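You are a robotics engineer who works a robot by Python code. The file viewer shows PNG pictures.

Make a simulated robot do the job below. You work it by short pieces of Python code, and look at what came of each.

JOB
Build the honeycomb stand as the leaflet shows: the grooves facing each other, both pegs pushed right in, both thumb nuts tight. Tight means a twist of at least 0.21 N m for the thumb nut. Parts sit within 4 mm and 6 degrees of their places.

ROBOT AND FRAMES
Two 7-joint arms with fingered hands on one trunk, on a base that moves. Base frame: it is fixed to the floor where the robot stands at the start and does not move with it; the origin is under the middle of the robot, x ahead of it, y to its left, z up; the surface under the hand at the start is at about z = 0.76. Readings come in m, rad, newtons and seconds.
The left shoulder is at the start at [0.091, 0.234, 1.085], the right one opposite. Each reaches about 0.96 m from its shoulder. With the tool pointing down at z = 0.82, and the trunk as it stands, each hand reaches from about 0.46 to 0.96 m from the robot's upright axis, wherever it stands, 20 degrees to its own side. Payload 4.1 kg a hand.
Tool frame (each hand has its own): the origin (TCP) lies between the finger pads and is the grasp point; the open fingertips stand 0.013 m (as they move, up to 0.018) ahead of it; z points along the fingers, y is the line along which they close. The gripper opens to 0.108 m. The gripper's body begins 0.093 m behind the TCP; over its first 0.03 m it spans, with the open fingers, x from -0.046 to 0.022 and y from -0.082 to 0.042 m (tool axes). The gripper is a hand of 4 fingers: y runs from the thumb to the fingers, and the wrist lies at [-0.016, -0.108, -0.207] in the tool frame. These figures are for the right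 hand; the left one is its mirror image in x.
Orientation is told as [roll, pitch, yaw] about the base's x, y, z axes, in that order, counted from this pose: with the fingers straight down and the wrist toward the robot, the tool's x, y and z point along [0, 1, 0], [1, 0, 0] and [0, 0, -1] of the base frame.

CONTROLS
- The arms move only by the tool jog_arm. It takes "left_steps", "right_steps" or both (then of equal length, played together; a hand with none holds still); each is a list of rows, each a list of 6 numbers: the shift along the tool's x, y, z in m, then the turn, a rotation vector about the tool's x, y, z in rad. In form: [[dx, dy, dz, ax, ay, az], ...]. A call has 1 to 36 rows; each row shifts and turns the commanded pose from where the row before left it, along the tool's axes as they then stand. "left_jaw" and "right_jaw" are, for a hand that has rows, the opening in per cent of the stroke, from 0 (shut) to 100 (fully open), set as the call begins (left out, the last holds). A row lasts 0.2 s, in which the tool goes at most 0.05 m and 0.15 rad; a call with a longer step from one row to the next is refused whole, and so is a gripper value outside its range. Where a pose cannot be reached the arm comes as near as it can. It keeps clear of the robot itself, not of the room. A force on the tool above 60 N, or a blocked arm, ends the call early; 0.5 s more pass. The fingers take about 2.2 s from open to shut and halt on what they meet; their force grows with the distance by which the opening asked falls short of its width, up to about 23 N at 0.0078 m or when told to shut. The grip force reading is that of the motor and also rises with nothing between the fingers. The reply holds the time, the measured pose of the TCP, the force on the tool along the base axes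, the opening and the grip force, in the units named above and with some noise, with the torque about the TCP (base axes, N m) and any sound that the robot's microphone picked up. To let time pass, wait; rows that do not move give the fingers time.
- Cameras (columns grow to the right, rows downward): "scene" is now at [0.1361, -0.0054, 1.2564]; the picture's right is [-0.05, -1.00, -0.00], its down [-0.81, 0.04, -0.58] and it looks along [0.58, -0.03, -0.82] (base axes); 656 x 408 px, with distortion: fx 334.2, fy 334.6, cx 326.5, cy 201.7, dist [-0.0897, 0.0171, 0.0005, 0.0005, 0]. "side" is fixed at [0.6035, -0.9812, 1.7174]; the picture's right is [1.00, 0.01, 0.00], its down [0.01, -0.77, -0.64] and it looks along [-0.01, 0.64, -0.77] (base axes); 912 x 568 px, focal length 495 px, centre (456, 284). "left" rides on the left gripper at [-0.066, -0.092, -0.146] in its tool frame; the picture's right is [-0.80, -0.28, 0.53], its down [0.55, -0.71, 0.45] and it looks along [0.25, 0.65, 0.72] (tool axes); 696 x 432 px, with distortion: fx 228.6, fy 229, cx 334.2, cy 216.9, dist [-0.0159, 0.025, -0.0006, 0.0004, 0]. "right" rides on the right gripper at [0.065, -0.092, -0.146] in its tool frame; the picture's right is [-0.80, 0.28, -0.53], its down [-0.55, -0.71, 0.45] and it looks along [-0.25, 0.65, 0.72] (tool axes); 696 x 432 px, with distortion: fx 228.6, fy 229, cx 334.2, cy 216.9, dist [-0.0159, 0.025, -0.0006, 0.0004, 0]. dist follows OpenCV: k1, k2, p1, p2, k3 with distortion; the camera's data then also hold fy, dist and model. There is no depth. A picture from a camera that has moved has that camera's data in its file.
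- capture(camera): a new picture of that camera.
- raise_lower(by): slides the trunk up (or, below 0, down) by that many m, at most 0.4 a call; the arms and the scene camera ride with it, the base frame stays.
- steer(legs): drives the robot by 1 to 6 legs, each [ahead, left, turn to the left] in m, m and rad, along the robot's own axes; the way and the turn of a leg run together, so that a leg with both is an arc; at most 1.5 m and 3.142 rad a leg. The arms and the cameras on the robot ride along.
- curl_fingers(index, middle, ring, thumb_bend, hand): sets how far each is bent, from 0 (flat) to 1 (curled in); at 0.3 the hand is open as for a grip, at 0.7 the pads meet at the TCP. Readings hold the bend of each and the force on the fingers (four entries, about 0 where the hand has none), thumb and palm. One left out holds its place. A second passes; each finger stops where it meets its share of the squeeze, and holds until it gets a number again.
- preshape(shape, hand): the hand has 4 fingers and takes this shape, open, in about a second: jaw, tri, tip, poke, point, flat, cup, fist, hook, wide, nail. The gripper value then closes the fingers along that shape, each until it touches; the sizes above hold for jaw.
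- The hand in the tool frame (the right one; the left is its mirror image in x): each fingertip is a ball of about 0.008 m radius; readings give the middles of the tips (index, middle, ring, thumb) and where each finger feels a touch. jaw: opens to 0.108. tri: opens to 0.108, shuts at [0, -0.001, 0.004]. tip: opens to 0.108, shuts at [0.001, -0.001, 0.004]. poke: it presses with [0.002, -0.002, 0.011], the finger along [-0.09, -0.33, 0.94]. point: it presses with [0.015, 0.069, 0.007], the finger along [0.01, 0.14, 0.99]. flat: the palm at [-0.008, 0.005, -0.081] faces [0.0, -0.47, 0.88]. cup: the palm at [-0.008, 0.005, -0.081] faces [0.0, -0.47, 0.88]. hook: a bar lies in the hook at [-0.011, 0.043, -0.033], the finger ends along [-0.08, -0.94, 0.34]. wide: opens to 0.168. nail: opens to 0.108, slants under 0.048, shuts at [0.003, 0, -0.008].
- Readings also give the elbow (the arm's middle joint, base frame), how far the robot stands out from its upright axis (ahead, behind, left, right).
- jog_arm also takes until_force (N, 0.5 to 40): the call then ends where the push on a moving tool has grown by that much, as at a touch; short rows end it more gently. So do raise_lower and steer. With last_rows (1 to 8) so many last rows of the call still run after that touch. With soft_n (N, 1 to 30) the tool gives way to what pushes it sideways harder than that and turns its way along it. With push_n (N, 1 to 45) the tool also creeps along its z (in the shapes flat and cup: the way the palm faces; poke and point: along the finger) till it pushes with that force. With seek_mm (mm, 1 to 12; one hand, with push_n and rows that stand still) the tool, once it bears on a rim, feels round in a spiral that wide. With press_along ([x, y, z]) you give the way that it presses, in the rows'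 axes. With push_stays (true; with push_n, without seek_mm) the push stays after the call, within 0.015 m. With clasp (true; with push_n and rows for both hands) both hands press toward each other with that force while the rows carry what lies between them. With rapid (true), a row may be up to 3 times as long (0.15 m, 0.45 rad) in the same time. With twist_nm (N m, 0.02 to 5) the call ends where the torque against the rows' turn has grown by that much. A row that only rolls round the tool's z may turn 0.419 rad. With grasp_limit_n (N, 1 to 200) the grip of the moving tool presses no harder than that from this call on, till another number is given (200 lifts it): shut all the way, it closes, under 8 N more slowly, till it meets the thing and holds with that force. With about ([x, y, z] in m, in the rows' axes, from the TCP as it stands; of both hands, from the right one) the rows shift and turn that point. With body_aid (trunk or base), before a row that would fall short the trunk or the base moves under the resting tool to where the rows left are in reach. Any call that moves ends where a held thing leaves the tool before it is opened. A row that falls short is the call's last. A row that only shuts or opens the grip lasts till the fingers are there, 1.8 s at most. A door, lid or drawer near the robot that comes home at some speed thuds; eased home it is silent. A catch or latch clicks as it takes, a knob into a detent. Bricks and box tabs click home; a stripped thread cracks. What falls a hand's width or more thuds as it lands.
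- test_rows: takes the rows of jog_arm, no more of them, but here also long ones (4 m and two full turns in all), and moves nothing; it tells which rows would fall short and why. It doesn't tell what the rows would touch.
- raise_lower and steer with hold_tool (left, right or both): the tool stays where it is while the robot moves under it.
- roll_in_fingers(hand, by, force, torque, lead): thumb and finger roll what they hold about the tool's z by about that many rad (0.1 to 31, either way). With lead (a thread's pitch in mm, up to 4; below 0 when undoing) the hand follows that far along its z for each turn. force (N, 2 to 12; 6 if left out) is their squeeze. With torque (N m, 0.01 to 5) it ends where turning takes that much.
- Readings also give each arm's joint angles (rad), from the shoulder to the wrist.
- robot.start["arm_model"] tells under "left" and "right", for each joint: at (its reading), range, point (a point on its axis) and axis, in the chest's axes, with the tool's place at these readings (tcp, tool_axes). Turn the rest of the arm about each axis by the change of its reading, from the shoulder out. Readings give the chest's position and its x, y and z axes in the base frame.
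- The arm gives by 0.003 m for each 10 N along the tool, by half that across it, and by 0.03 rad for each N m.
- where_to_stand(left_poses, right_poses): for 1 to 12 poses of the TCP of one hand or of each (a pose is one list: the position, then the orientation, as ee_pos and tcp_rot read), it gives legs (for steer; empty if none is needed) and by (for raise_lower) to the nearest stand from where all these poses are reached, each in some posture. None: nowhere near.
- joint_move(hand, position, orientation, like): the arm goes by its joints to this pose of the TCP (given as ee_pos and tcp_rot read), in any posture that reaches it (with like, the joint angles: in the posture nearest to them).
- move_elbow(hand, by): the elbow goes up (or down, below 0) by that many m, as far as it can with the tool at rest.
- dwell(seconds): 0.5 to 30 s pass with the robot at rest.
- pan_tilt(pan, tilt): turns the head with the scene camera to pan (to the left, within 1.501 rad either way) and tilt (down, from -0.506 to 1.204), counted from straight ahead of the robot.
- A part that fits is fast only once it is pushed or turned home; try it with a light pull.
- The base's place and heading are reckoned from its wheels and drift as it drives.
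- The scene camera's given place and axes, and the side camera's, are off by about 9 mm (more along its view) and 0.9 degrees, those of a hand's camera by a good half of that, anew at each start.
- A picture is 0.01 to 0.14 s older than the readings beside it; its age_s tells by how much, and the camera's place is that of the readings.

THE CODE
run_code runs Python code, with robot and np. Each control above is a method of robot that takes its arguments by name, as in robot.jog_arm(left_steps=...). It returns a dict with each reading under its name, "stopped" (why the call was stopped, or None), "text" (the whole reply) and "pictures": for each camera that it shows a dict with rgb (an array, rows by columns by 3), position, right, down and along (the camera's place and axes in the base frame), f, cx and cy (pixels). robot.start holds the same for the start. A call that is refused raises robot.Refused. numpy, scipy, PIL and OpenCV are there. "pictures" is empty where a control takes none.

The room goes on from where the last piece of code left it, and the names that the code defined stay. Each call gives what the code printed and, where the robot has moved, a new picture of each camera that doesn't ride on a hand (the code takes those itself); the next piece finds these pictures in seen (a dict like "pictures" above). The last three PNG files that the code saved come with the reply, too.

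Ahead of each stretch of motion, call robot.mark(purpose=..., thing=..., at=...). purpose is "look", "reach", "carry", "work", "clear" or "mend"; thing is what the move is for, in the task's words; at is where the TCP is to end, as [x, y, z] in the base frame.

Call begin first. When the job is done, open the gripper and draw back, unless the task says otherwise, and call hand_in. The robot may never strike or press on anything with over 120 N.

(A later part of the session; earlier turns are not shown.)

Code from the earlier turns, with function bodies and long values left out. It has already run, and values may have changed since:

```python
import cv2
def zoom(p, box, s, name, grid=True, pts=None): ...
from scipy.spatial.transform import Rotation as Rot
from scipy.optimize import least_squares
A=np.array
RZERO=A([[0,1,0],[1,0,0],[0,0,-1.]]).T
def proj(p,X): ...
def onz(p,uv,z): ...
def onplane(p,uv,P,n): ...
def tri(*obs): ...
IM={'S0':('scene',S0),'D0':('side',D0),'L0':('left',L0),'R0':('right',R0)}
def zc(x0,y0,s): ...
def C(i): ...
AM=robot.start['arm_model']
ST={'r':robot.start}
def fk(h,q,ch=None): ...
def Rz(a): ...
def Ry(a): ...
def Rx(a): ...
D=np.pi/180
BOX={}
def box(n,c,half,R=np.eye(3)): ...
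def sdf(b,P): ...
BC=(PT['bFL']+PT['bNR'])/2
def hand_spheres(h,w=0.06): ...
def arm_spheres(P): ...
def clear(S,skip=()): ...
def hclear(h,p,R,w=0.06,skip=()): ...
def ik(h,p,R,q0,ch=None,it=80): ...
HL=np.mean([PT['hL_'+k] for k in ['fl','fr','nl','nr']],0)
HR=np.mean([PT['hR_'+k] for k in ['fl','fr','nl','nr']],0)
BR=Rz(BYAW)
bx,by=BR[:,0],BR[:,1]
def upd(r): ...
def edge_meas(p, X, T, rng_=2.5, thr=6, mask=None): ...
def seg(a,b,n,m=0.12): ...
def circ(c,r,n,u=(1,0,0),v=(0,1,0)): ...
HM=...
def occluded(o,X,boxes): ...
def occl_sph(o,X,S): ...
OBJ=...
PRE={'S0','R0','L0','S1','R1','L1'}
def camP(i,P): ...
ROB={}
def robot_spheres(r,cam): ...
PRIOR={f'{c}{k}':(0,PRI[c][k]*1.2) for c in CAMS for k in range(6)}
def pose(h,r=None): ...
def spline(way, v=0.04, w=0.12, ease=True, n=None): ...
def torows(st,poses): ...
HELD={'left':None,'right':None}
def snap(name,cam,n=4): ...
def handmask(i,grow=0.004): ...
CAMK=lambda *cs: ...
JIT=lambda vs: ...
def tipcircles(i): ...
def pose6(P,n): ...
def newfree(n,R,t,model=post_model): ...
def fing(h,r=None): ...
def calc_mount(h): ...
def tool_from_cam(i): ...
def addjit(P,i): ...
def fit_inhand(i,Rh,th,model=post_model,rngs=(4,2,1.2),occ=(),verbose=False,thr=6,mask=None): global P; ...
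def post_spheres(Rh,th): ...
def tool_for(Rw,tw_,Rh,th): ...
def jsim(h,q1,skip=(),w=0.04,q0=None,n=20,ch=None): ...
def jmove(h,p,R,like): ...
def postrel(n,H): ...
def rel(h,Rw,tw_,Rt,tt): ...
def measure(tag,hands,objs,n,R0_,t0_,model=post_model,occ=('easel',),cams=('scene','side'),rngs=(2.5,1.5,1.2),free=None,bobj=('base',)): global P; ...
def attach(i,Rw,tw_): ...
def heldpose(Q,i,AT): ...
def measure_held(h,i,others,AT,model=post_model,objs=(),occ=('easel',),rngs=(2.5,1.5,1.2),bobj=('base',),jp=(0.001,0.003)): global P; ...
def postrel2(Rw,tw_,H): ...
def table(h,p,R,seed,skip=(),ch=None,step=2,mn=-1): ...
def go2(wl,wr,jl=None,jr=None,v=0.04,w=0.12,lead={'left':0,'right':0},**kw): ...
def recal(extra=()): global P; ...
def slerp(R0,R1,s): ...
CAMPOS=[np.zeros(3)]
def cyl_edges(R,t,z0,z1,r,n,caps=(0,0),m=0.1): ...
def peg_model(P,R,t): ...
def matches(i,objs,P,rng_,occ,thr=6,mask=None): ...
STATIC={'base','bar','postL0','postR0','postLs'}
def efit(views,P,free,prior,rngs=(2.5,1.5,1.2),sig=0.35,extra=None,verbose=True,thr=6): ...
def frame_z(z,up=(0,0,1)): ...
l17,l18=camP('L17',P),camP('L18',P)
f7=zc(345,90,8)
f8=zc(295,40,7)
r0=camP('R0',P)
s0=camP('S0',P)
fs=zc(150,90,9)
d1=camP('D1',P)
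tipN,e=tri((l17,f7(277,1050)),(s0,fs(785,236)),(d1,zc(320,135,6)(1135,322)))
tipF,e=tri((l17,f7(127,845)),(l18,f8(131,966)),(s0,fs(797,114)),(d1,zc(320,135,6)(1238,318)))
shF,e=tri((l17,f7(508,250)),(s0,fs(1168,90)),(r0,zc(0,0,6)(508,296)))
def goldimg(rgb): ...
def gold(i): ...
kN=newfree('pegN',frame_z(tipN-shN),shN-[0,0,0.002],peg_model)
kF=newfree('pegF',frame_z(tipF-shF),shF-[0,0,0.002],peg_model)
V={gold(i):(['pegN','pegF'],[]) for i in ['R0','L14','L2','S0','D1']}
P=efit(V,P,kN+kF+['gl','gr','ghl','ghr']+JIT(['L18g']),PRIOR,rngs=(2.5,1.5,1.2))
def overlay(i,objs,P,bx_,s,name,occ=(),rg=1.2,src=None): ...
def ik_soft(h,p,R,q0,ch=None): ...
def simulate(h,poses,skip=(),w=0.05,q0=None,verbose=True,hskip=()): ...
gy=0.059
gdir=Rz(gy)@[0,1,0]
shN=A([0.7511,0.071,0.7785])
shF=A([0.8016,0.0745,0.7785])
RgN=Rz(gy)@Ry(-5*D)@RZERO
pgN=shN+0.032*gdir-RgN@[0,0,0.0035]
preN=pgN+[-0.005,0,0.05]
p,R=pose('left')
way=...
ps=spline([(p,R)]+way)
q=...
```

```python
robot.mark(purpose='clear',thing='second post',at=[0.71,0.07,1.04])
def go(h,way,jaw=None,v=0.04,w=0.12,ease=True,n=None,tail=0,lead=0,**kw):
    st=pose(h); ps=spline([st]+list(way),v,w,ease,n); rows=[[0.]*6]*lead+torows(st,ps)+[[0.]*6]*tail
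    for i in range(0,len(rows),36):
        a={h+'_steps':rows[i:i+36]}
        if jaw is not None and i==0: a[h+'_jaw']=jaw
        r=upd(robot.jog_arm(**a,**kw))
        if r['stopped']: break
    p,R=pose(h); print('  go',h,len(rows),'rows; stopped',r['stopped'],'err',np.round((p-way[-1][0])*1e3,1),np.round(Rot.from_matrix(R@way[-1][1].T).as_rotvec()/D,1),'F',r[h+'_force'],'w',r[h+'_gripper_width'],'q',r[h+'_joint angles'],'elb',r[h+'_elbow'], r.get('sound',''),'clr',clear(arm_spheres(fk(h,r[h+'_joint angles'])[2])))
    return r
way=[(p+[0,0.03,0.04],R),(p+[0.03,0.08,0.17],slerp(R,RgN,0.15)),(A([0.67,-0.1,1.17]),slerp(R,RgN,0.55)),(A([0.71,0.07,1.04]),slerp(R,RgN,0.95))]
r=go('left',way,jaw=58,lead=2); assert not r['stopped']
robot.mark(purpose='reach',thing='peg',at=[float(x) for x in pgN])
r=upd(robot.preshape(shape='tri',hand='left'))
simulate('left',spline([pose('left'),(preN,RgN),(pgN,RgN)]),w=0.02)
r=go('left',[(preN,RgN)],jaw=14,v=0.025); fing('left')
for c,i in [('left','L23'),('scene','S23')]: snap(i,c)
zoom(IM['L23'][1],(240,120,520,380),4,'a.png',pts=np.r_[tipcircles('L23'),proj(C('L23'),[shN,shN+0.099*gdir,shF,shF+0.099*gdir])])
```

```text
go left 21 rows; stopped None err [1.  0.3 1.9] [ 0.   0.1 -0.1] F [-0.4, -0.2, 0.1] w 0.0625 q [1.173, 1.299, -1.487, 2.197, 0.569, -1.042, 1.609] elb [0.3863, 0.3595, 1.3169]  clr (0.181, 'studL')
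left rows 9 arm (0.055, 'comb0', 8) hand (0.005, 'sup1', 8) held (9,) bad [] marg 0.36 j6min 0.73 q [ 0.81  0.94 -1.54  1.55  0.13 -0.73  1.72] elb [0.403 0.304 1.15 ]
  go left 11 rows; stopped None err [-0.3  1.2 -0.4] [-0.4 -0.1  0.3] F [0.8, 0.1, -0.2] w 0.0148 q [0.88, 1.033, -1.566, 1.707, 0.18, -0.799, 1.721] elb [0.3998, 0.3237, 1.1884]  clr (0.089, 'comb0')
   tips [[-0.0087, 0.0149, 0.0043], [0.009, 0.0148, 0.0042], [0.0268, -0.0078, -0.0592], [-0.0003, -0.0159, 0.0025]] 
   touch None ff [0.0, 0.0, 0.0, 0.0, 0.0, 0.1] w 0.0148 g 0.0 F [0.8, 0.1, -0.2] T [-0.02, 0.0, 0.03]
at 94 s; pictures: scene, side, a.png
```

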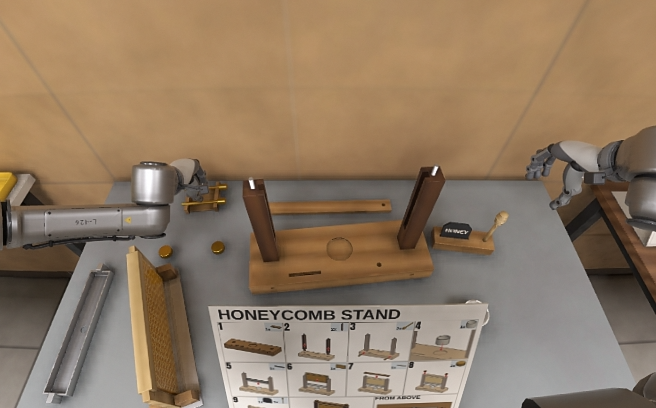

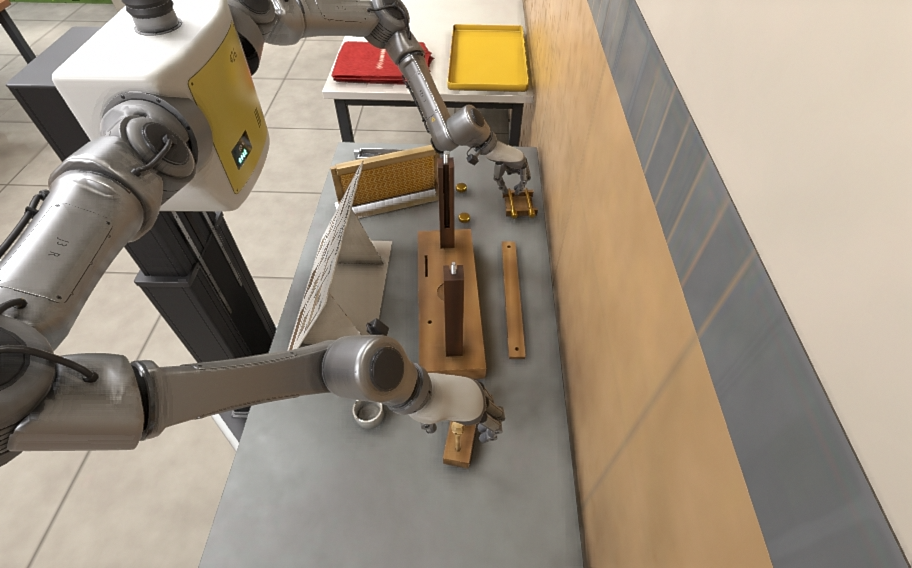

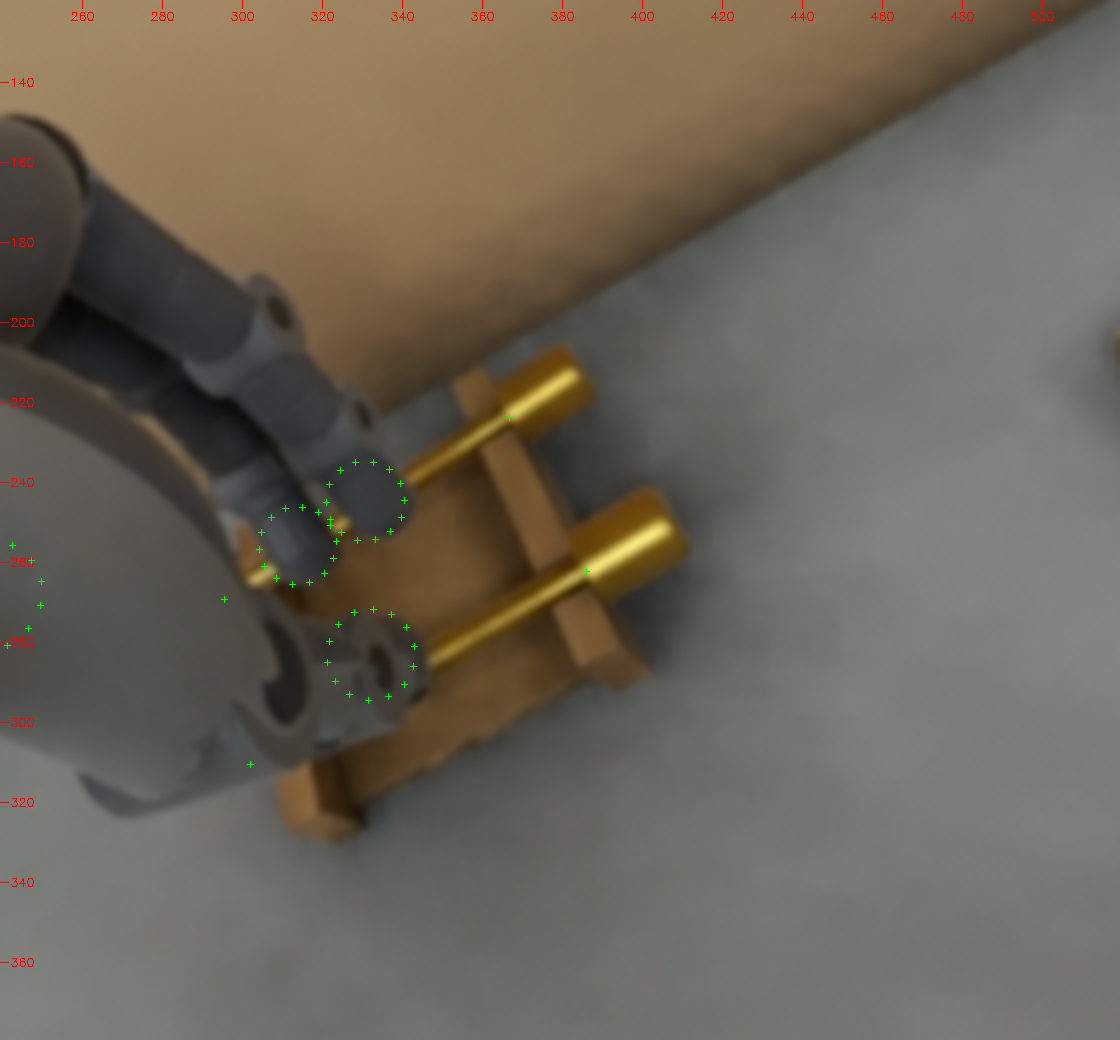

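```python
r=go('left',[(pgN+[0,0,0.018],RgN),(pgN,RgN)],v=0.012); fing('left'); assert not r['stopped']
r=upd(robot.jog_arm(left_steps=[[0]*6]*2,left_jaw=0,grasp_limit_n=6)); fing('left')
r=upd(robot.jog_arm(left_steps=[[0]*6]*3)); fing('left')
snap('L24','left')
zoom(IM['L24'][1],(240,120,520,380),4,'a.png',pts=np.r_[tipcircles('L24'),proj(C('L24'),[shN,shN+0.099*gdir,shF,shF+0.099*gdir])])
```

```text
go left 7 rows; stopped None err [ 0.7 -0.8 -1.2] [ 0.2  0.1 -0.2] F [0.0, -0.4, -0.2] w 0.0147 q [0.812, 0.941, -1.546, 1.552, 0.119, -0.735, 1.721] elb [0.4013, 0.3043, 1.1523]  clr (0.056, 'comb0')
   tips [[-0.0087, 0.0149, 0.0043], [0.009, 0.0148, 0.0042], [0.0268, -0.0078, -0.0592], [-0.0003, -0.0159, 0.0025]] 
   touch None ff [0.1, 0.0, 0.0, 0.0, 0.1, 0.0] w 0.0147 g 0.0 F [0.0, -0.4, -0.2] T [-0.02, 0.0, 0.0]
   tips [[-0.01, 0.009, 0.0043], [0.0092, 0.0104, 0.0038], [0.0268, -0.0085, -0.0647], [-0.001, -0.0101, 0.0036]] 
   touch [[-0.0104, 0.0036, 0.0031], [0.0094, 0.004, 0.0029], None, [-0.0011, -0.0039, 0.002]] ff [3.3, 2.3, 0.1, 0.0, 5.5, 0.1] w 0.005 g 5.7 F [0.16, -0.04, 0.18] T [0.01, -0.04, 0.04]
   tips [[-0.0088, 0.0091, 0.0043], [0.0102, 0.0089, 0.0039], [0.0268, -0.0051, -0.0714], [-0.0008, -0.0108, 0.0022]] 
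   touch [[-0.0097, 0.0031, 0.003], [0.01, 0.0028, 0.0027], None, [-0.001, -0.0039, 0.0015]] ff [3.1, 2.3, 0.0, 0.0, 5.1, 0.1] w 0.004 g 6.1 F [0.1, 0.06, 0.06] T [-0.03, -0.03, 0.0]
at 98 s; pictures: scene, side, a.png
```

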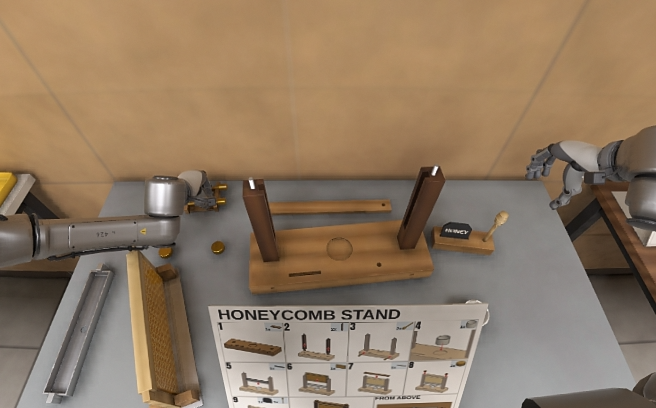

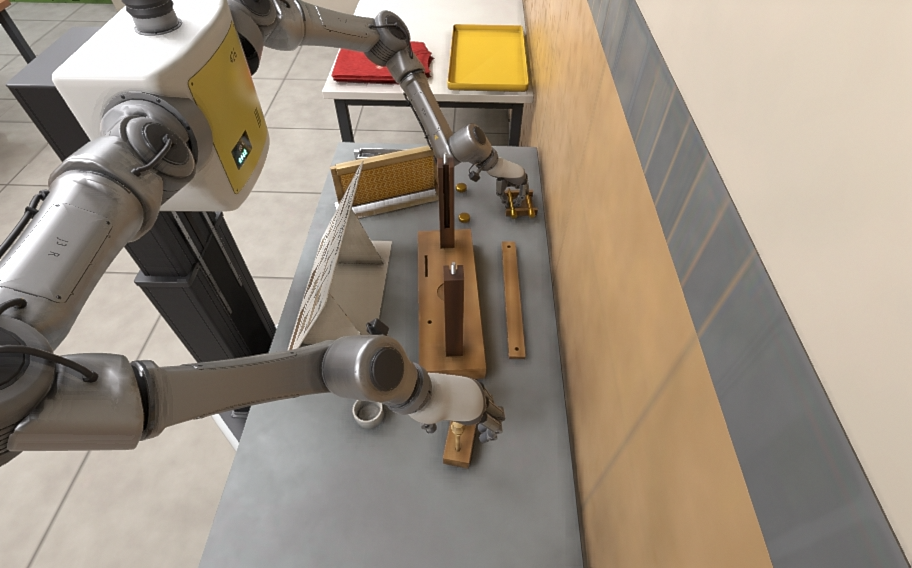

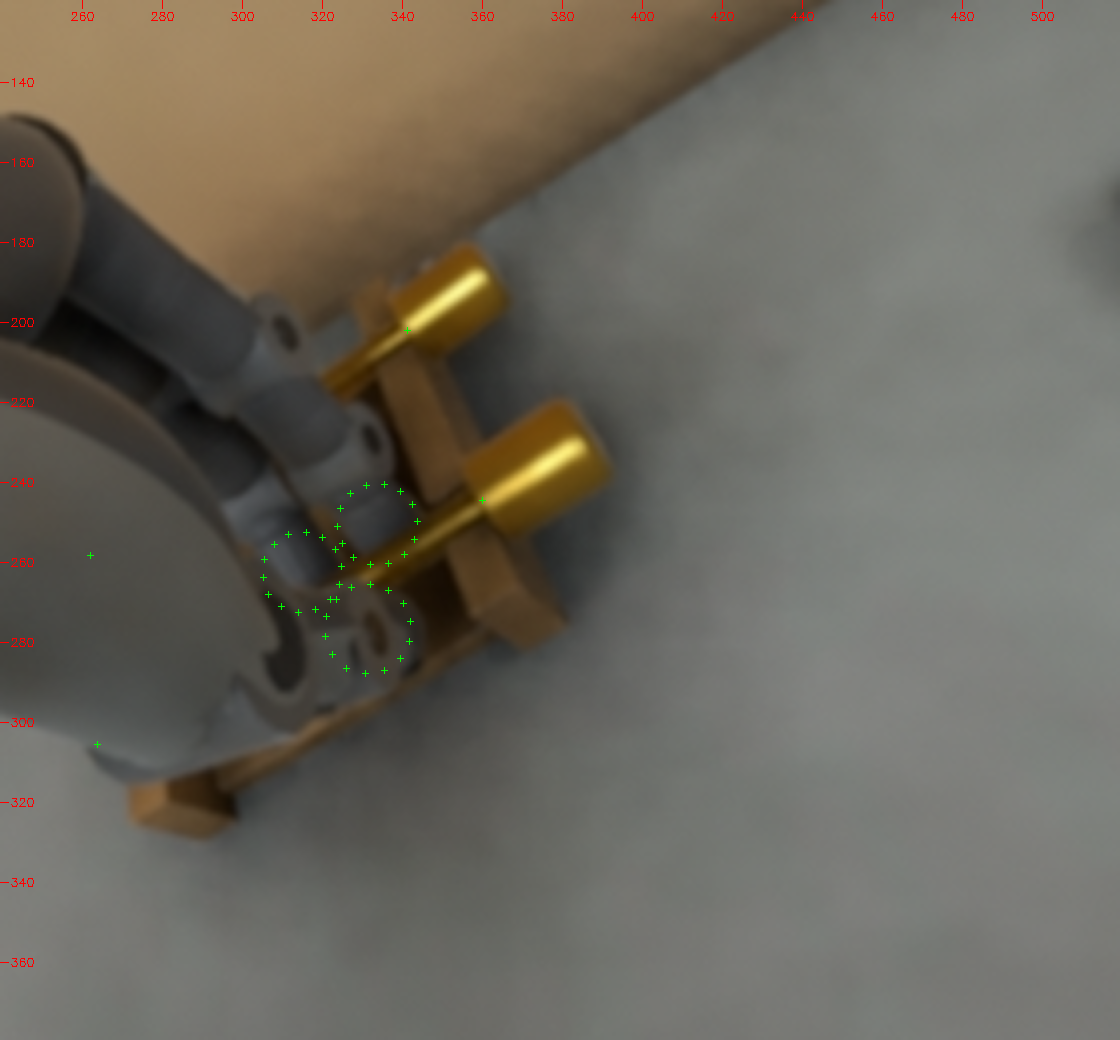

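```python
robot.mark(purpose='carry',thing='peg',at=[float(x) for x in HR-0.075*bx-0.072*bx-[0,0,0.0165]])
p,R=pose('left')
r=go('left',[(p+[0,0,0.012],R)],v=0.003,ease=False,tail=3); fing('left')
snap('L25','left')
zoom(IM['L25'][1],(280,170,440,320),6,'a.png')
```

```text
go left 8 rows; stopped None err [2.2 0.2 1.7] [0.1 0.  0. ] F [-0.1, 0.0, -0.9] w 0.0039 q [0.826, 0.958, -1.545, 1.587, 0.138, -0.754, 1.709] elb [0.4037, 0.3071, 1.1581]  clr (0.066, 'comb0')
   tips [[-0.0088, 0.0091, 0.0043], [0.0102, 0.0089, 0.0039], [0.0268, -0.0051, -0.0714], [-0.0008, -0.0108, 0.0022]] 
   touch [[-0.0087, 0.0029, 0.002], [0.0103, 0.0022, 0.0026], None, [-0.0007, -0.0044, 0.0024]] ff [3.0, 2.1, 0.0, 0.1, 4.9, 0.0] w 0.0039 g 5.4 F [0.09, -0.11, -0.7] T [0.04, -0.02, 0.0]
at 101 s; pictures: scene, side, a.png
```

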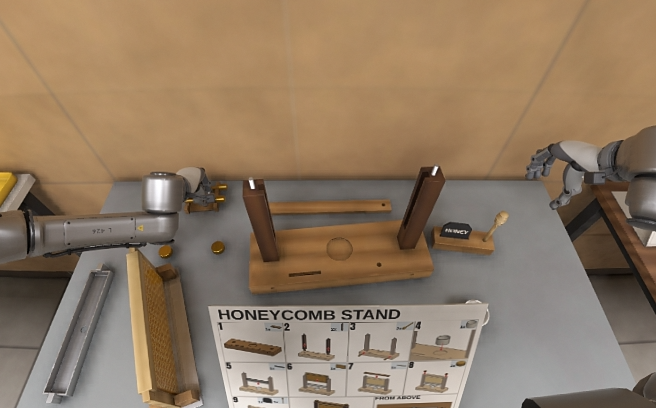

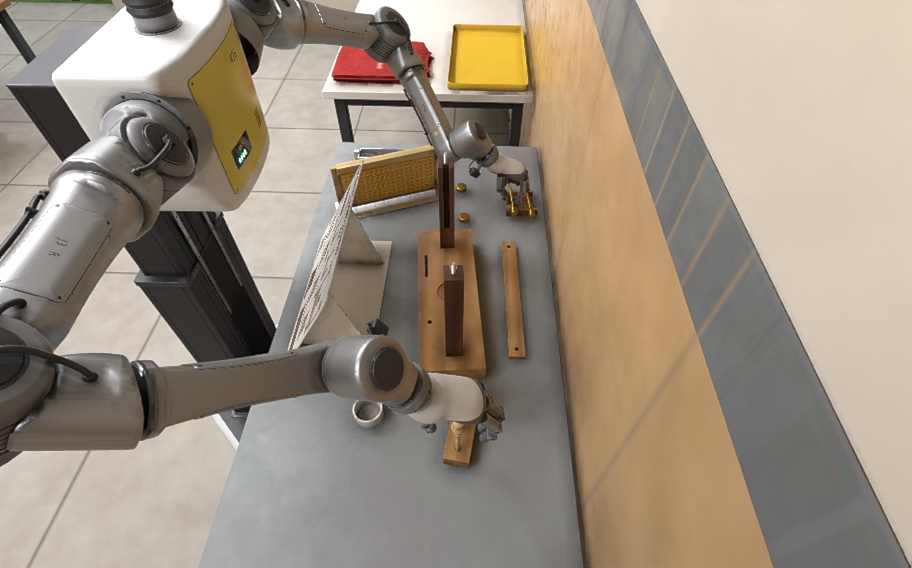

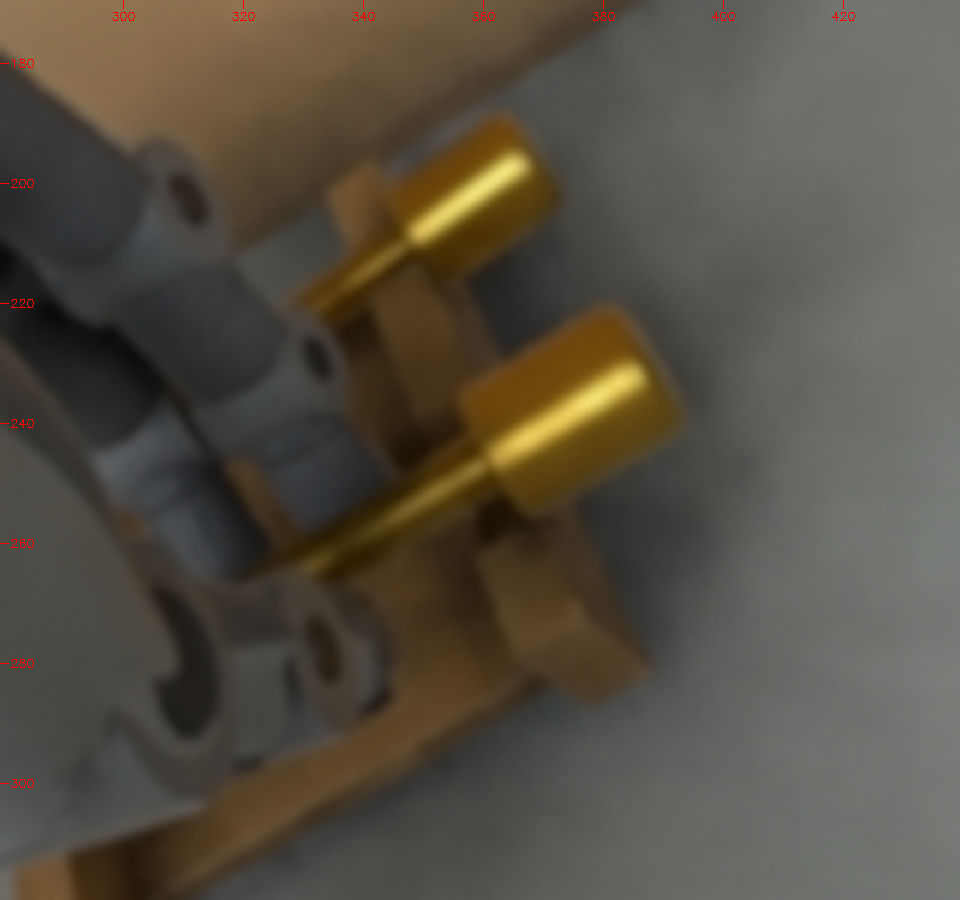

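```python
PEGZ=0.0165
PL=HL-0.075*bx-[0,0,PEGZ]; PR=HR-0.075*bx-[0,0,PEGZ]
Rpg,tpg=frame_z([1,0,0],(0,0,1)),A([-0.032,-0.0006,0.0025])   # peg in the tool frame, first guess
def peg_spheres(Rh,th): return A([np.r_[th+Rh[:,2]*z,r_] for z,r_ in [(-0.016,0.009),(-0.005,0.009),(0.05,0.004),(0.075,0.004),(0.096,0.004)]])
HELD['left']=peg_spheres(Rpg,tpg)
RI=BR@Rz(-90*D)@RZERO
def pegtool(Pm,gap,Rt=RI): return Pm-(gap+0.099)*bx-Rt@tpg
p,R=pose('left'); pI=pegtool(PL,0.008); print(pI)
way=[(p+[-0.005,0,0.06],R),(A([0.64,0.08,0.99]),slerp(R,RI,0.4)),(A([0.50,0.0,1.02]),slerp(R,RI,0.9)),(A([0.46,-0.095,0.93]),RI),(pI+[0.012,0,0.045],RI),(pI,RI)]
ps=spline([(p,R)]+way); q=A(ST['r']['left_joint angles'])
for k in range(0,len(ps),3): q=simulate('left',ps[k:k+3],q0=q,w=0.006)
o=table('left',pI,RI,q,mn=0.0)
```

```text
[ 0.4189 -0.1013  0.797 ]
left rows 3 arm (0.081, 'comb0', 0) hand (0.027, 'sup1', 0) held (0.025, 'sup1', 0) bad [] marg 0.71 j6min 0.77 q [ 0.94  1.1  -1.57  1.8   0.27 -0.78  1.61] elb [0.402 0.335 1.22 ]
left rows 3 arm (0.144, 'comb0', 0) hand (0.069, 'wall', 0) held (0.106, 'wall', 0) bad [] marg 0.43 j6min 0.62 q [ 1.1   1.34 -1.66  2.08  0.4  -0.62  1.33] elb [0.366 0.372 1.304]
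left rows 3 arm (0.198, 'postL', 0) hand (0.114, 'postL', 2) held (0.098, 'postL', 2) bad [] marg 0.24 j6min 0.45 q [ 1.26  1.48 -1.81  2.27  0.55 -0.45  0.99] elb [0.336 0.386 1.355]
left rows 3 arm (0.219, 'postL', 0) hand (0.068, 'postL', 2) held (0.09, 'postL', 2) bad [] marg 0.1 j6min 0.33 q [ 1.49  1.51 -2.05  2.42  0.76 -0.33  0.61] elb [0.33  0.381 1.395]
left rows 3 arm (0.198, 'studL', 2) hand (0.033, 'postL', 2) held (0.064, 'easel', 2) bad [] marg 0.0 j6min 0.25 q [ 1.73  1.41 -2.27  2.51  0.94 -0.25  0.3 ] elb [0.364 0.353 1.43 ]
left rows 3 arm (0.099, 'postL', 2) hand (0.019, 'postL', 0) held (0.017, 'postL', 2) bad [] marg 0.0 j6min 0.28 q [ 1.39  1.12 -2.08  2.44  0.45 -0.39  0.67] elb [0.445 0.311 1.329]
left rows 3 arm (0.022, 'easel', 2) hand (-0.0, 'easel', 2) held (0.005, 'gus1', 2) bad [] marg 0.12 j6min 0.41 q [ 1.07  0.99 -2.02  2.28  0.2  -0.44  0.7 ] elb [0.438 0.302 1.218]
left rows 2 arm (0.011, 'easel', 0) hand (0.0, 'easel', 0) held (0.003, 'base', 0) bad [] marg 0.3 j6min 0.43 q [ 0.95  0.94 -1.99  2.18  0.13 -0.43  0.69] elb [0.423 0.299 1.177]
     [ 1.42  0.65 -2.52  1.96 -1.   -0.39  2.21] [0.53 0.17 1.27] (0.011, 'easel')
     [ 1.34  0.74 -2.43  1.98 -0.86 -0.33  1.97] [0.51 0.21 1.26] (0.011, 'easel')
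     [ 1.27  0.79 -2.36  2.01 -0.69 -0.31  1.73] [0.5  0.23 1.24] (0.011, 'easel')
     [ 1.2   0.84 -2.3   2.05 -0.51 -0.31  1.49] [0.48 0.25 1.23] (0.011, 'easel')
     [ 1.14  0.87 -2.23  2.09 -0.32 -0.33  1.25] [0.47 0.27 1.21] (0.011, 'easel')
     [ 1.07  0.9  -2.15  2.12 -0.14 -0.36  1.02] [0.45 0.28 1.2 ] (0.011, 'easel')
     [ 0.99  0.93 -2.05  2.16  0.04 -0.4   0.79] [0.43 0.29 1.19] (0.011, 'easel')
     [ 0.9   0.95 -1.93  2.2   0.21 -0.46  0.58] [0.41 0.3  1.17] (0.011, 'easel')
     [ 0.79  0.96 -1.79  2.23  0.36 -0.53  0.38] [0.39 0.31 1.15] (0.011, 'easel')
     [ 0.66  0.96 -1.63  2.25  0.49 -0.62  0.19] [0.36 0.32 1.12] (0.011, 'easel')
     [ 0.53  0.94 -1.45  2.27  0.6  -0.73  0.03] [0.33 0.32 1.09] (0.011, 'easel')
     [ 0.38  0.89 -1.26  2.27  0.68 -0.84 -0.13] [0.29 0.32 1.06] (0.011, 'easel')
     [ 0.24  0.81 -1.08  2.28  0.73 -0.98 -0.27] [0.25 0.3  1.03] (0.011, 'easel')
     [ 0.11  0.71 -0.9   2.28  0.76 -1.13 -0.41] [0.21 0.27 1.  ] (0.011, 'easel')
     [ 0.    0.57 -0.74  2.27  0.76 -1.29 -0.55] [0.17 0.23 0.96] (0.011, 'easel')
     [-0.2   0.05 -0.36  2.23  0.58 -1.74 -1.01] [0.1  0.05 0.92] (0.006, 'easel')
at 101 s; pictures: none, as the robot has not moved
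```

```python
def details(h,p,R,q,w=0.006,skip=()):
    S=hand_spheres(h,w).copy(); S[:,:3]=S[:,:3]@R.T+p; Sa=arm_spheres(fk(h,q)[2]); out=[]
    for n,b in BOX.items():
        if n in skip: continue
        d=sdf(b,S[:,:3])-S[:,3]; da=sdf(b,Sa[:,:3])-Sa[:,3]
        if d.min()<0.03: out.append((n,'hand',int(d.argmin()),round(float(d.min()),3)))
        if da.min()<0.04: out.append((n,'arm',int(da.argmin()),round(float(da.min()),3)))
    print('     ',out)
for lean in [8,12,16]:
    RI=BR@Rx(-lean*D)@Rz(-90*D)@RZERO; pI=pegtool(PL,0.006,RI)
    way=[(p+[-0.005,0,0.05],R),(A([0.65,0.07,0.88]),slerp(R,RI,0.4)),(A([0.52,0.01,0.89]),slerp(R,RI,0.9)),(A([0.465,-0.07,0.87]),RI),(pI+[0.012,0.005,0.035],RI),(pI,RI)]
    ps=spline([(p,R)]+way); q=A(ST['r']['left_joint angles']); print('lean',lean)
    for k in range(0,len(ps),5): q=simulate('left',ps[k:k+5],q0=q,w=0.006)
    details('left',pI,RI,q)
```

```text
lean 8
left rows 5 arm (0.083, 'comb0', 0) hand (0.029, 'sup1', 0) held (0.027, 'sup1', 0) bad [] marg 0.65 j6min 0.57 q [ 0.91  1.18 -1.6   1.86  0.15 -0.57  1.5 ] elb [0.378 0.355 1.229]
left rows 5 arm (0.1, 'comb0', 0) hand (0.075, 'comb0', 4) held (0.085, 'base', 1) bad [] marg 0.51 j6min 0.18 q [ 0.95  1.32 -1.75  2.    0.03 -0.18  1.22] elb [0.351 0.379 1.268]
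left rows 5 arm (0.105, 'comb0', 0) hand (0.03, 'postL', 4) held (0.068, 'postL', 4) bad [] marg 0.41 j6min 0.02 q [ 1.14  1.27 -2.03  2.1  -0.11  0.04  1.02] elb [0.382 0.362 1.291]
left rows 5 arm (0.036, 'easel', 3) hand (0.008, 'gus1', 4) held (0.0, 'base', 3) bad [] marg 0.36 j6min 0.03 q [ 0.89  0.99 -1.98  2.07 -0.24 -0.19  0.97] elb [0.404 0.315 1.173]
      [('table', 'hand', 32, 0.026), ('easel', 'hand', 33, 0.023), ('easel', 'arm', 18, 0.037), ('efoot', 'hand', 32, 0.02), ('gus1', 'hand', 11, 0.008)]
lean 12
left rows 5 arm (0.083, 'comb0', 0) hand (0.029, 'sup1', 0) held (0.027, 'sup1', 0) bad [] marg 0.66 j6min 0.56 q [ 0.89  1.18 -1.59  1.86  0.13 -0.56  1.52] elb [0.375 0.357 1.226]
left rows 5 arm (0.097, 'comb0', 0) hand (0.069, 'comb0', 4) held (0.085, 'base', 2) bad [] marg 0.54 j6min 0.13 q [ 0.88  1.32 -1.67  1.98 -0.05 -0.13  1.27] elb [0.339 0.384 1.256]
left rows 5 arm (0.095, 'comb0', 4) hand (0.033, 'postL', 4) held (0.069, 'postL', 4) bad [] marg 0.46 j6min 0.03 q [ 1.    1.29 -1.88  2.05 -0.23  0.13  1.09] elb [0.361 0.373 1.27 ]
left rows 5 arm (0.04, 'comb0', 4) hand (0.009, 'gus1', 4) held (0.0, 'base', 3) bad [] marg 0.41 j6min 0.0 q [ 0.8   1.01 -1.88  2.02 -0.36 -0.09  1.03] elb [0.38  0.327 1.159]
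      [('table', 'hand', 32, 0.025), ('efoot', 'hand', 32, 0.019), ('gus1', 'hand', 11, 0.009)]
lean 16
left rows 5 arm (0.083, 'comb0', 0) hand (0.029, 'sup1', 0) held (0.027, 'sup1', 0) bad [] marg 0.66 j6min 0.54 q [ 0.87  1.18 -1.57  1.85  0.1  -0.54  1.54] elb [0.371 0.358 1.223]
left rows 5 arm (0.092, 'comb0', 2) hand (0.064, 'comb0', 4) held (0.085, 'postL', 4) bad [] marg 0.56 j6min 0.08 q [ 0.79  1.32 -1.58  1.95 -0.14 -0.08  1.33] elb [0.327 0.388 1.243]
left rows 5 arm (0.085, 'comb0', 4) hand (0.036, 'postL', 4) held (0.069, 'postL', 4) bad [] marg 0.5 j6min 0.01 q [ 0.85  1.3  -1.71  2.01 -0.32  0.22  1.15] elb [0.338 0.383 1.246]
left rows 5 arm (0.024, 'comb0', 4) hand (0.009, 'gus1', 4) held (0.0, 'base', 3) bad [] marg 0.45 j6min 0.01 q [ 0.68  1.03 -1.75  1.97 -0.46  0.02  1.07] elb [0.353 0.338 1.141]
      [('table', 'hand', 32, 0.024), ('efoot', 'hand', 32, 0.018), ('gus1', 'hand', 11, 0.009), ('comb0', 'arm', 18, 0.024)]
at 101 s; pictures: none, as the robot has not moved
```

```python
RI=BR@Rx(-10*D)@Rz(-90*D)@RZERO; pI=pegtool(PL,0.006,RI)
robot.mark(purpose='carry',thing='peg',at=[float(x) for x in pI])
p,R=pose('left')
way=[(p+[-0.005,0,0.05],R),(A([0.65,0.07,0.88]),slerp(R,RI,0.4)),(A([0.52,0.015,0.89]),slerp(R,RI,0.9)),(A([0.455,-0.06,0.865]),RI)]
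simulate('left',spline([(p,R)]+way),w=0.006)
r=go('left',way,v=0.03,w=0.1); fing('left')
for c,i in [('left','L26'),('scene','S26'),('side','D26'),('right','R26')]: snap(i,c,6)
p,R=pose('left'); pts=[p+R@tpg,p+R@(tpg+[0.099,0,0]),PL]
zoom(IM['L26'][1],(150,100,520,432),3,'a.png',pts=proj(C('L26'),pts)); zoom(IM['D26'][1],(370,170,470,270),10,'b.png',pts=proj(C('D26'),pts)); zoom(IM['S26'][1],(190,200,320,320),8,'c.png',pts=proj(C('S26'),pts))
```

```text
left rows 18 arm (0.083, 'comb0', 0) hand (0.029, 'sup1', 0) held (0.027, 'sup1', 0) bad [] marg 0.38 j6min 0.01 q [ 1.04  1.17 -2.    2.13 -0.24 -0.03  1.03] elb [0.395 0.347 1.248]
  go left 22 rows; stopped None err [-2.6 -0.3 -1. ] [-0.3  0.1  0.1] F [0.2, -0.4, -1.1] w 0.0046 q [1.021, 1.169, -1.988, 2.149, -0.232, -0.042, 1.012] elb [0.3883, 0.35, 1.2459]  clr (0.087, 'comb0')
   tips [[-0.0086, 0.0088, 0.0068], [0.0105, 0.0068, 0.0035], [0.0268, -0.0051, -0.0714], [-0.0008, -0.0083, 0.0024]] 
   touch [[-0.0085, 0.0034, 0.0036], [0.0074, 0.0081, -0.0053], None, [-0.0044, -0.0014, 0.0014]] ff [2.7, 0.5, 0.2, 0.0, 2.9, 0.0] w 0.0046 g 6.2 F [0.2, -0.4, -1.1] T [-0.01, 0.03, 0.02]
at 106 s; pictures: scene, side, a.png, b.png, c.png
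```

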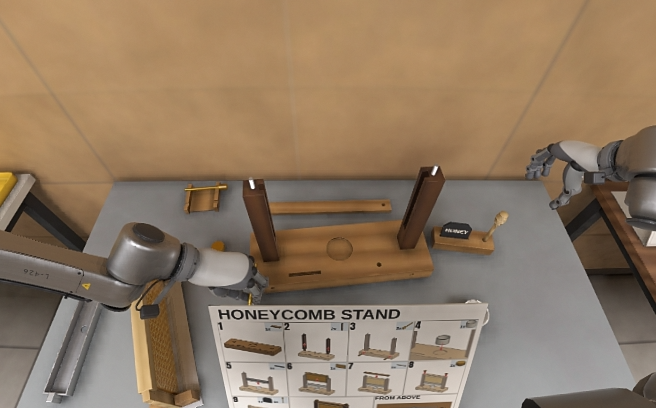

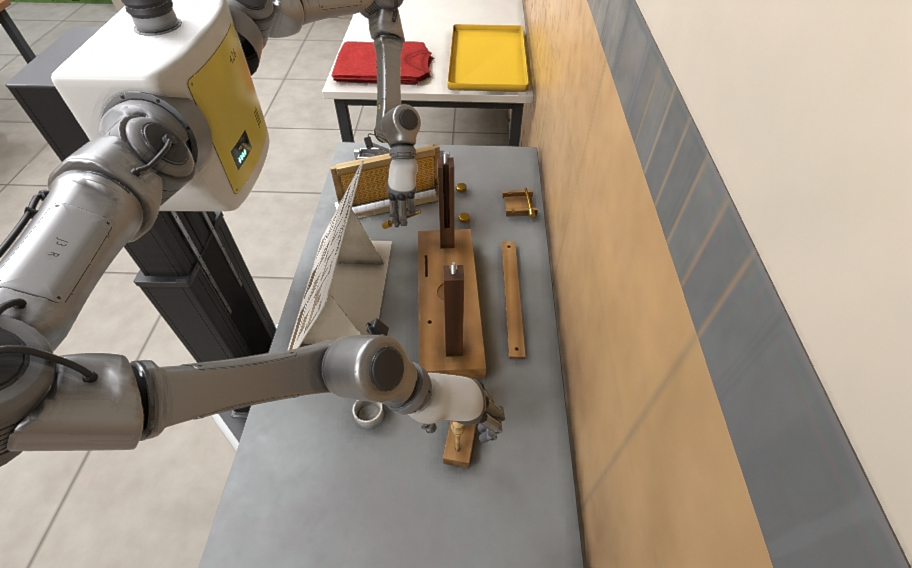

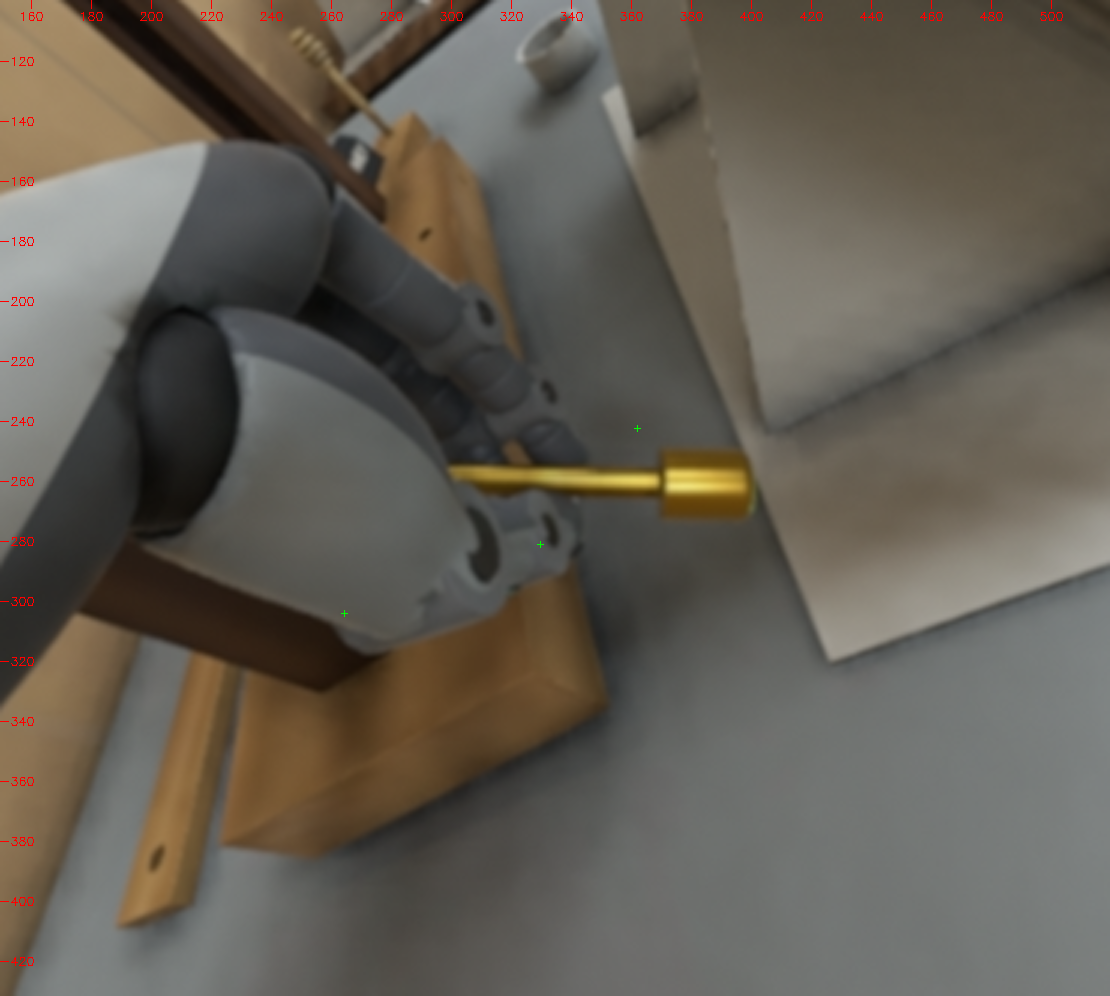

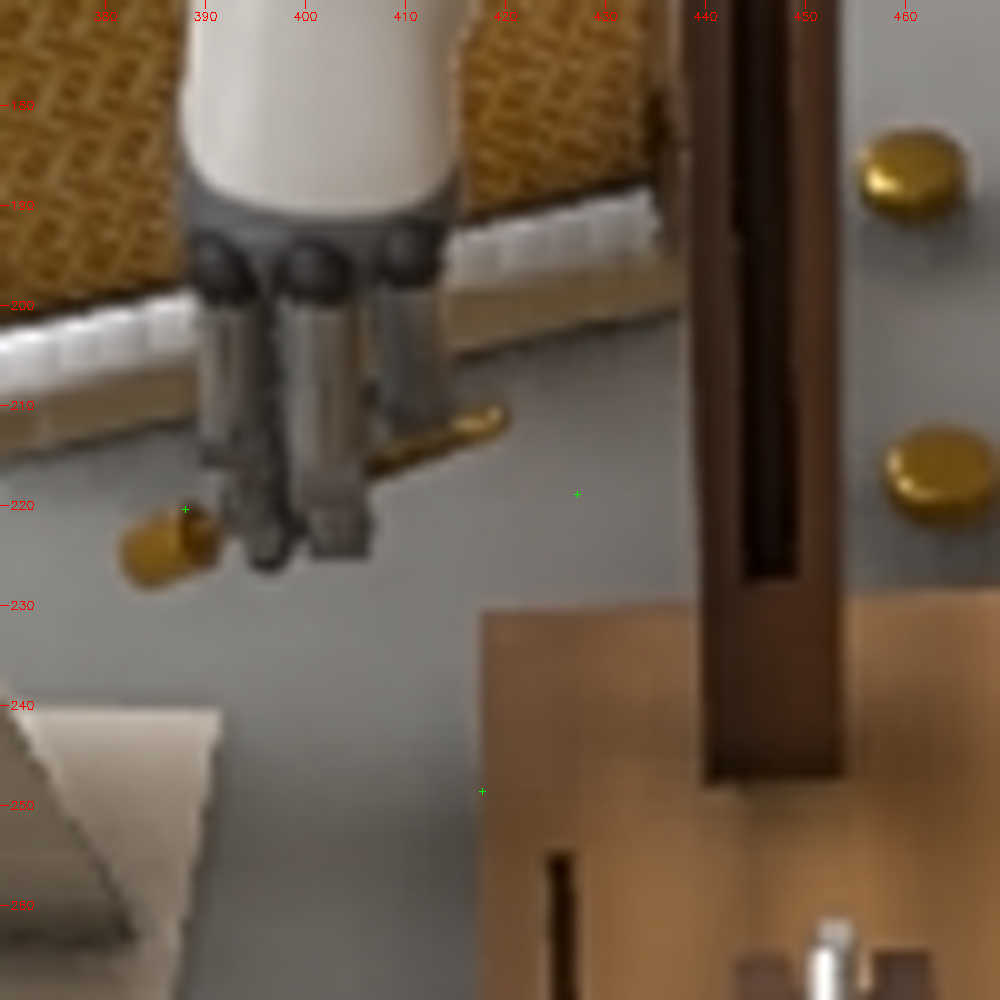

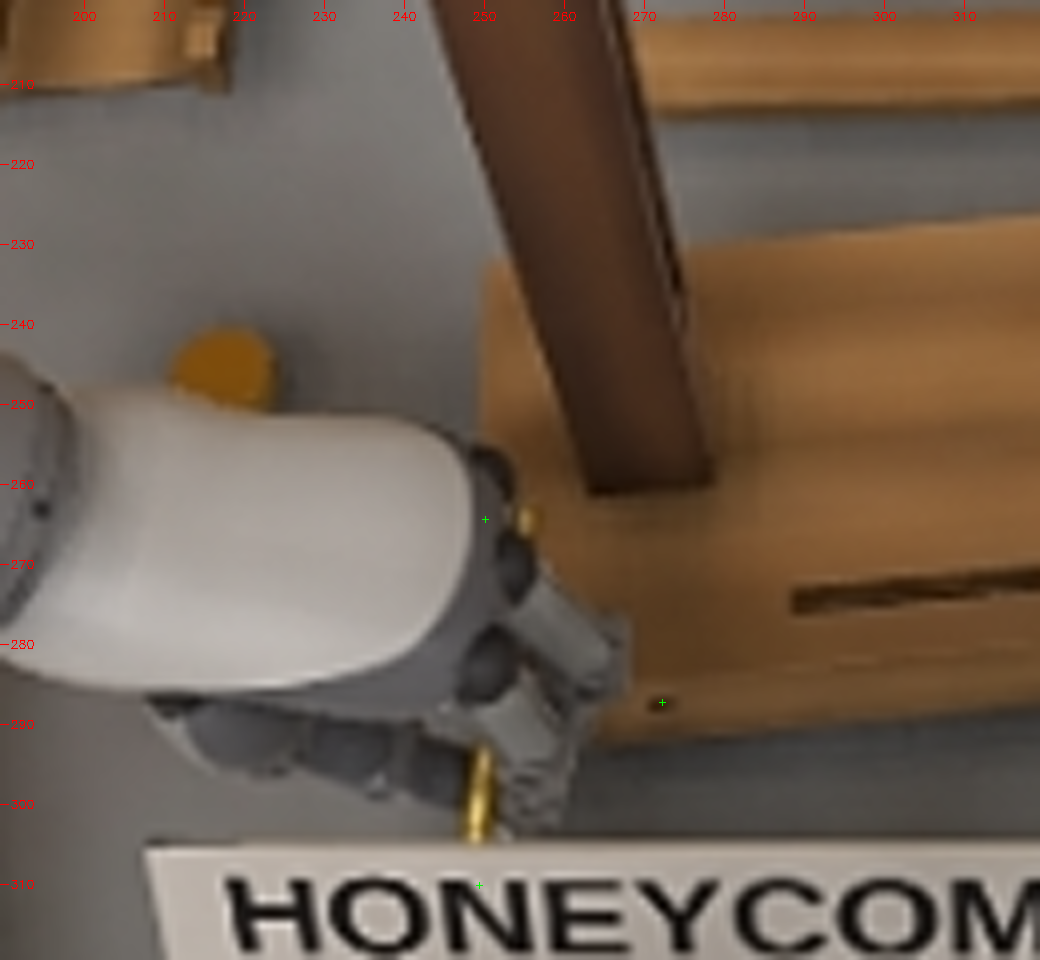

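```python
l26,d26,s26=C('L26'),C('D26'),C('S26'); fl=zc(150,100,3); fd=zc(370,170,10); fs=zc(190,200,8)
sh,e=tri((l26,fl(662,483)),(d26,fd(203,535))); print(sh,e)
tp,e=tri((d26,fd(505,413)),(s26,fs(528,508))); print(tp,e,np.linalg.norm(tp-sh))
ks=newfree('peg',frame_z(tp-sh),sh,peg_model)
V={gold('L26'):(['peg'],[],handmask('L26',0.0)),gold('D26'):(['peg'],[]),gold('S26'):(['peg'],['easel'])}
for k in ['D26g','S26g']: ROB.pop(k)
m=np.ones((568,912),bool); m[205:232,378:391]=False; m[205:222,408:424]=False; V['D26g']=(['peg'],[],m)
m=np.ones((408,656),bool); m[294:303,244:254]=False; m[261:266,253:260]=False; V['S26g']=(['peg'],[],m)
m=np.ones((432,696),bool); m[240:280,345:410]=False; m[250:268,303:345]=False; V['L26g']=(['peg'],[],m)
P=efit(V,P,[k for k in ks],PRIOR,rngs=(2.5,1.5,1.2)); Rw,tw_=pose6(P,'peg'); p,R=tool_from_cam('L26')
dirh=R.T@Rw[:,2]; tpg=R.T@(tw_-p); print('dir',dirh,np.degrees(np.arcsin(dirh[1:])),'shoulder',tpg)
for t in ST['r']['left_fingertips']:
    d=A(t)-tpg; s_=d@dirh; print('tip along',round(s_,4),'off',d-s_*dirh,np.linalg.norm(d-s_*dirh))
zoom(IM['L26'][1],(280,210,420,310),8,'a.png',pts=proj(l26,[tw_+Rw[:,2]*z for z in np.linspace(-0.023,0.099,12)]))
```

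```text
[ 0.4231 -0.0559  0.8468] [array([ 0.4, -0.3]), array([ 0.1, -0. ])]
[ 0.503  -0.0742  0.904 ] [array([-0.5,  0.4]), array([-0.4, -0.7])] 0.09997688961197174
{'L26g': (31, 0.22), 'D26g': (29, 0.22), 'S26g': (9, 0.57)}
peg_x=0.4257(0.1) peg_y=-0.0567(0.2) peg_z=0.8480(0.3) peg_a=-0.0086(79.9) peg_b=-0.0075(18.2) peg_c=0.0096(57.6)
dir [ 0.7832  0.327  -0.5289] [ 19.0876 -31.9296] shoulder [-0.0275 -0.008   0.014 ]
tip along 0.0241 off [-0.      0.009   0.0055] 0.010516329307494007
tip along 0.0402 off [0.0065 0.0017 0.0107] 0.012637210494890827
tip along 0.0886 off [-0.0152 -0.026  -0.0386] 0.04894110114710621
tip along 0.027 off [ 0.0056 -0.0091  0.0026] 0.010951242090608245
at 106 s; pictures: a.png
```

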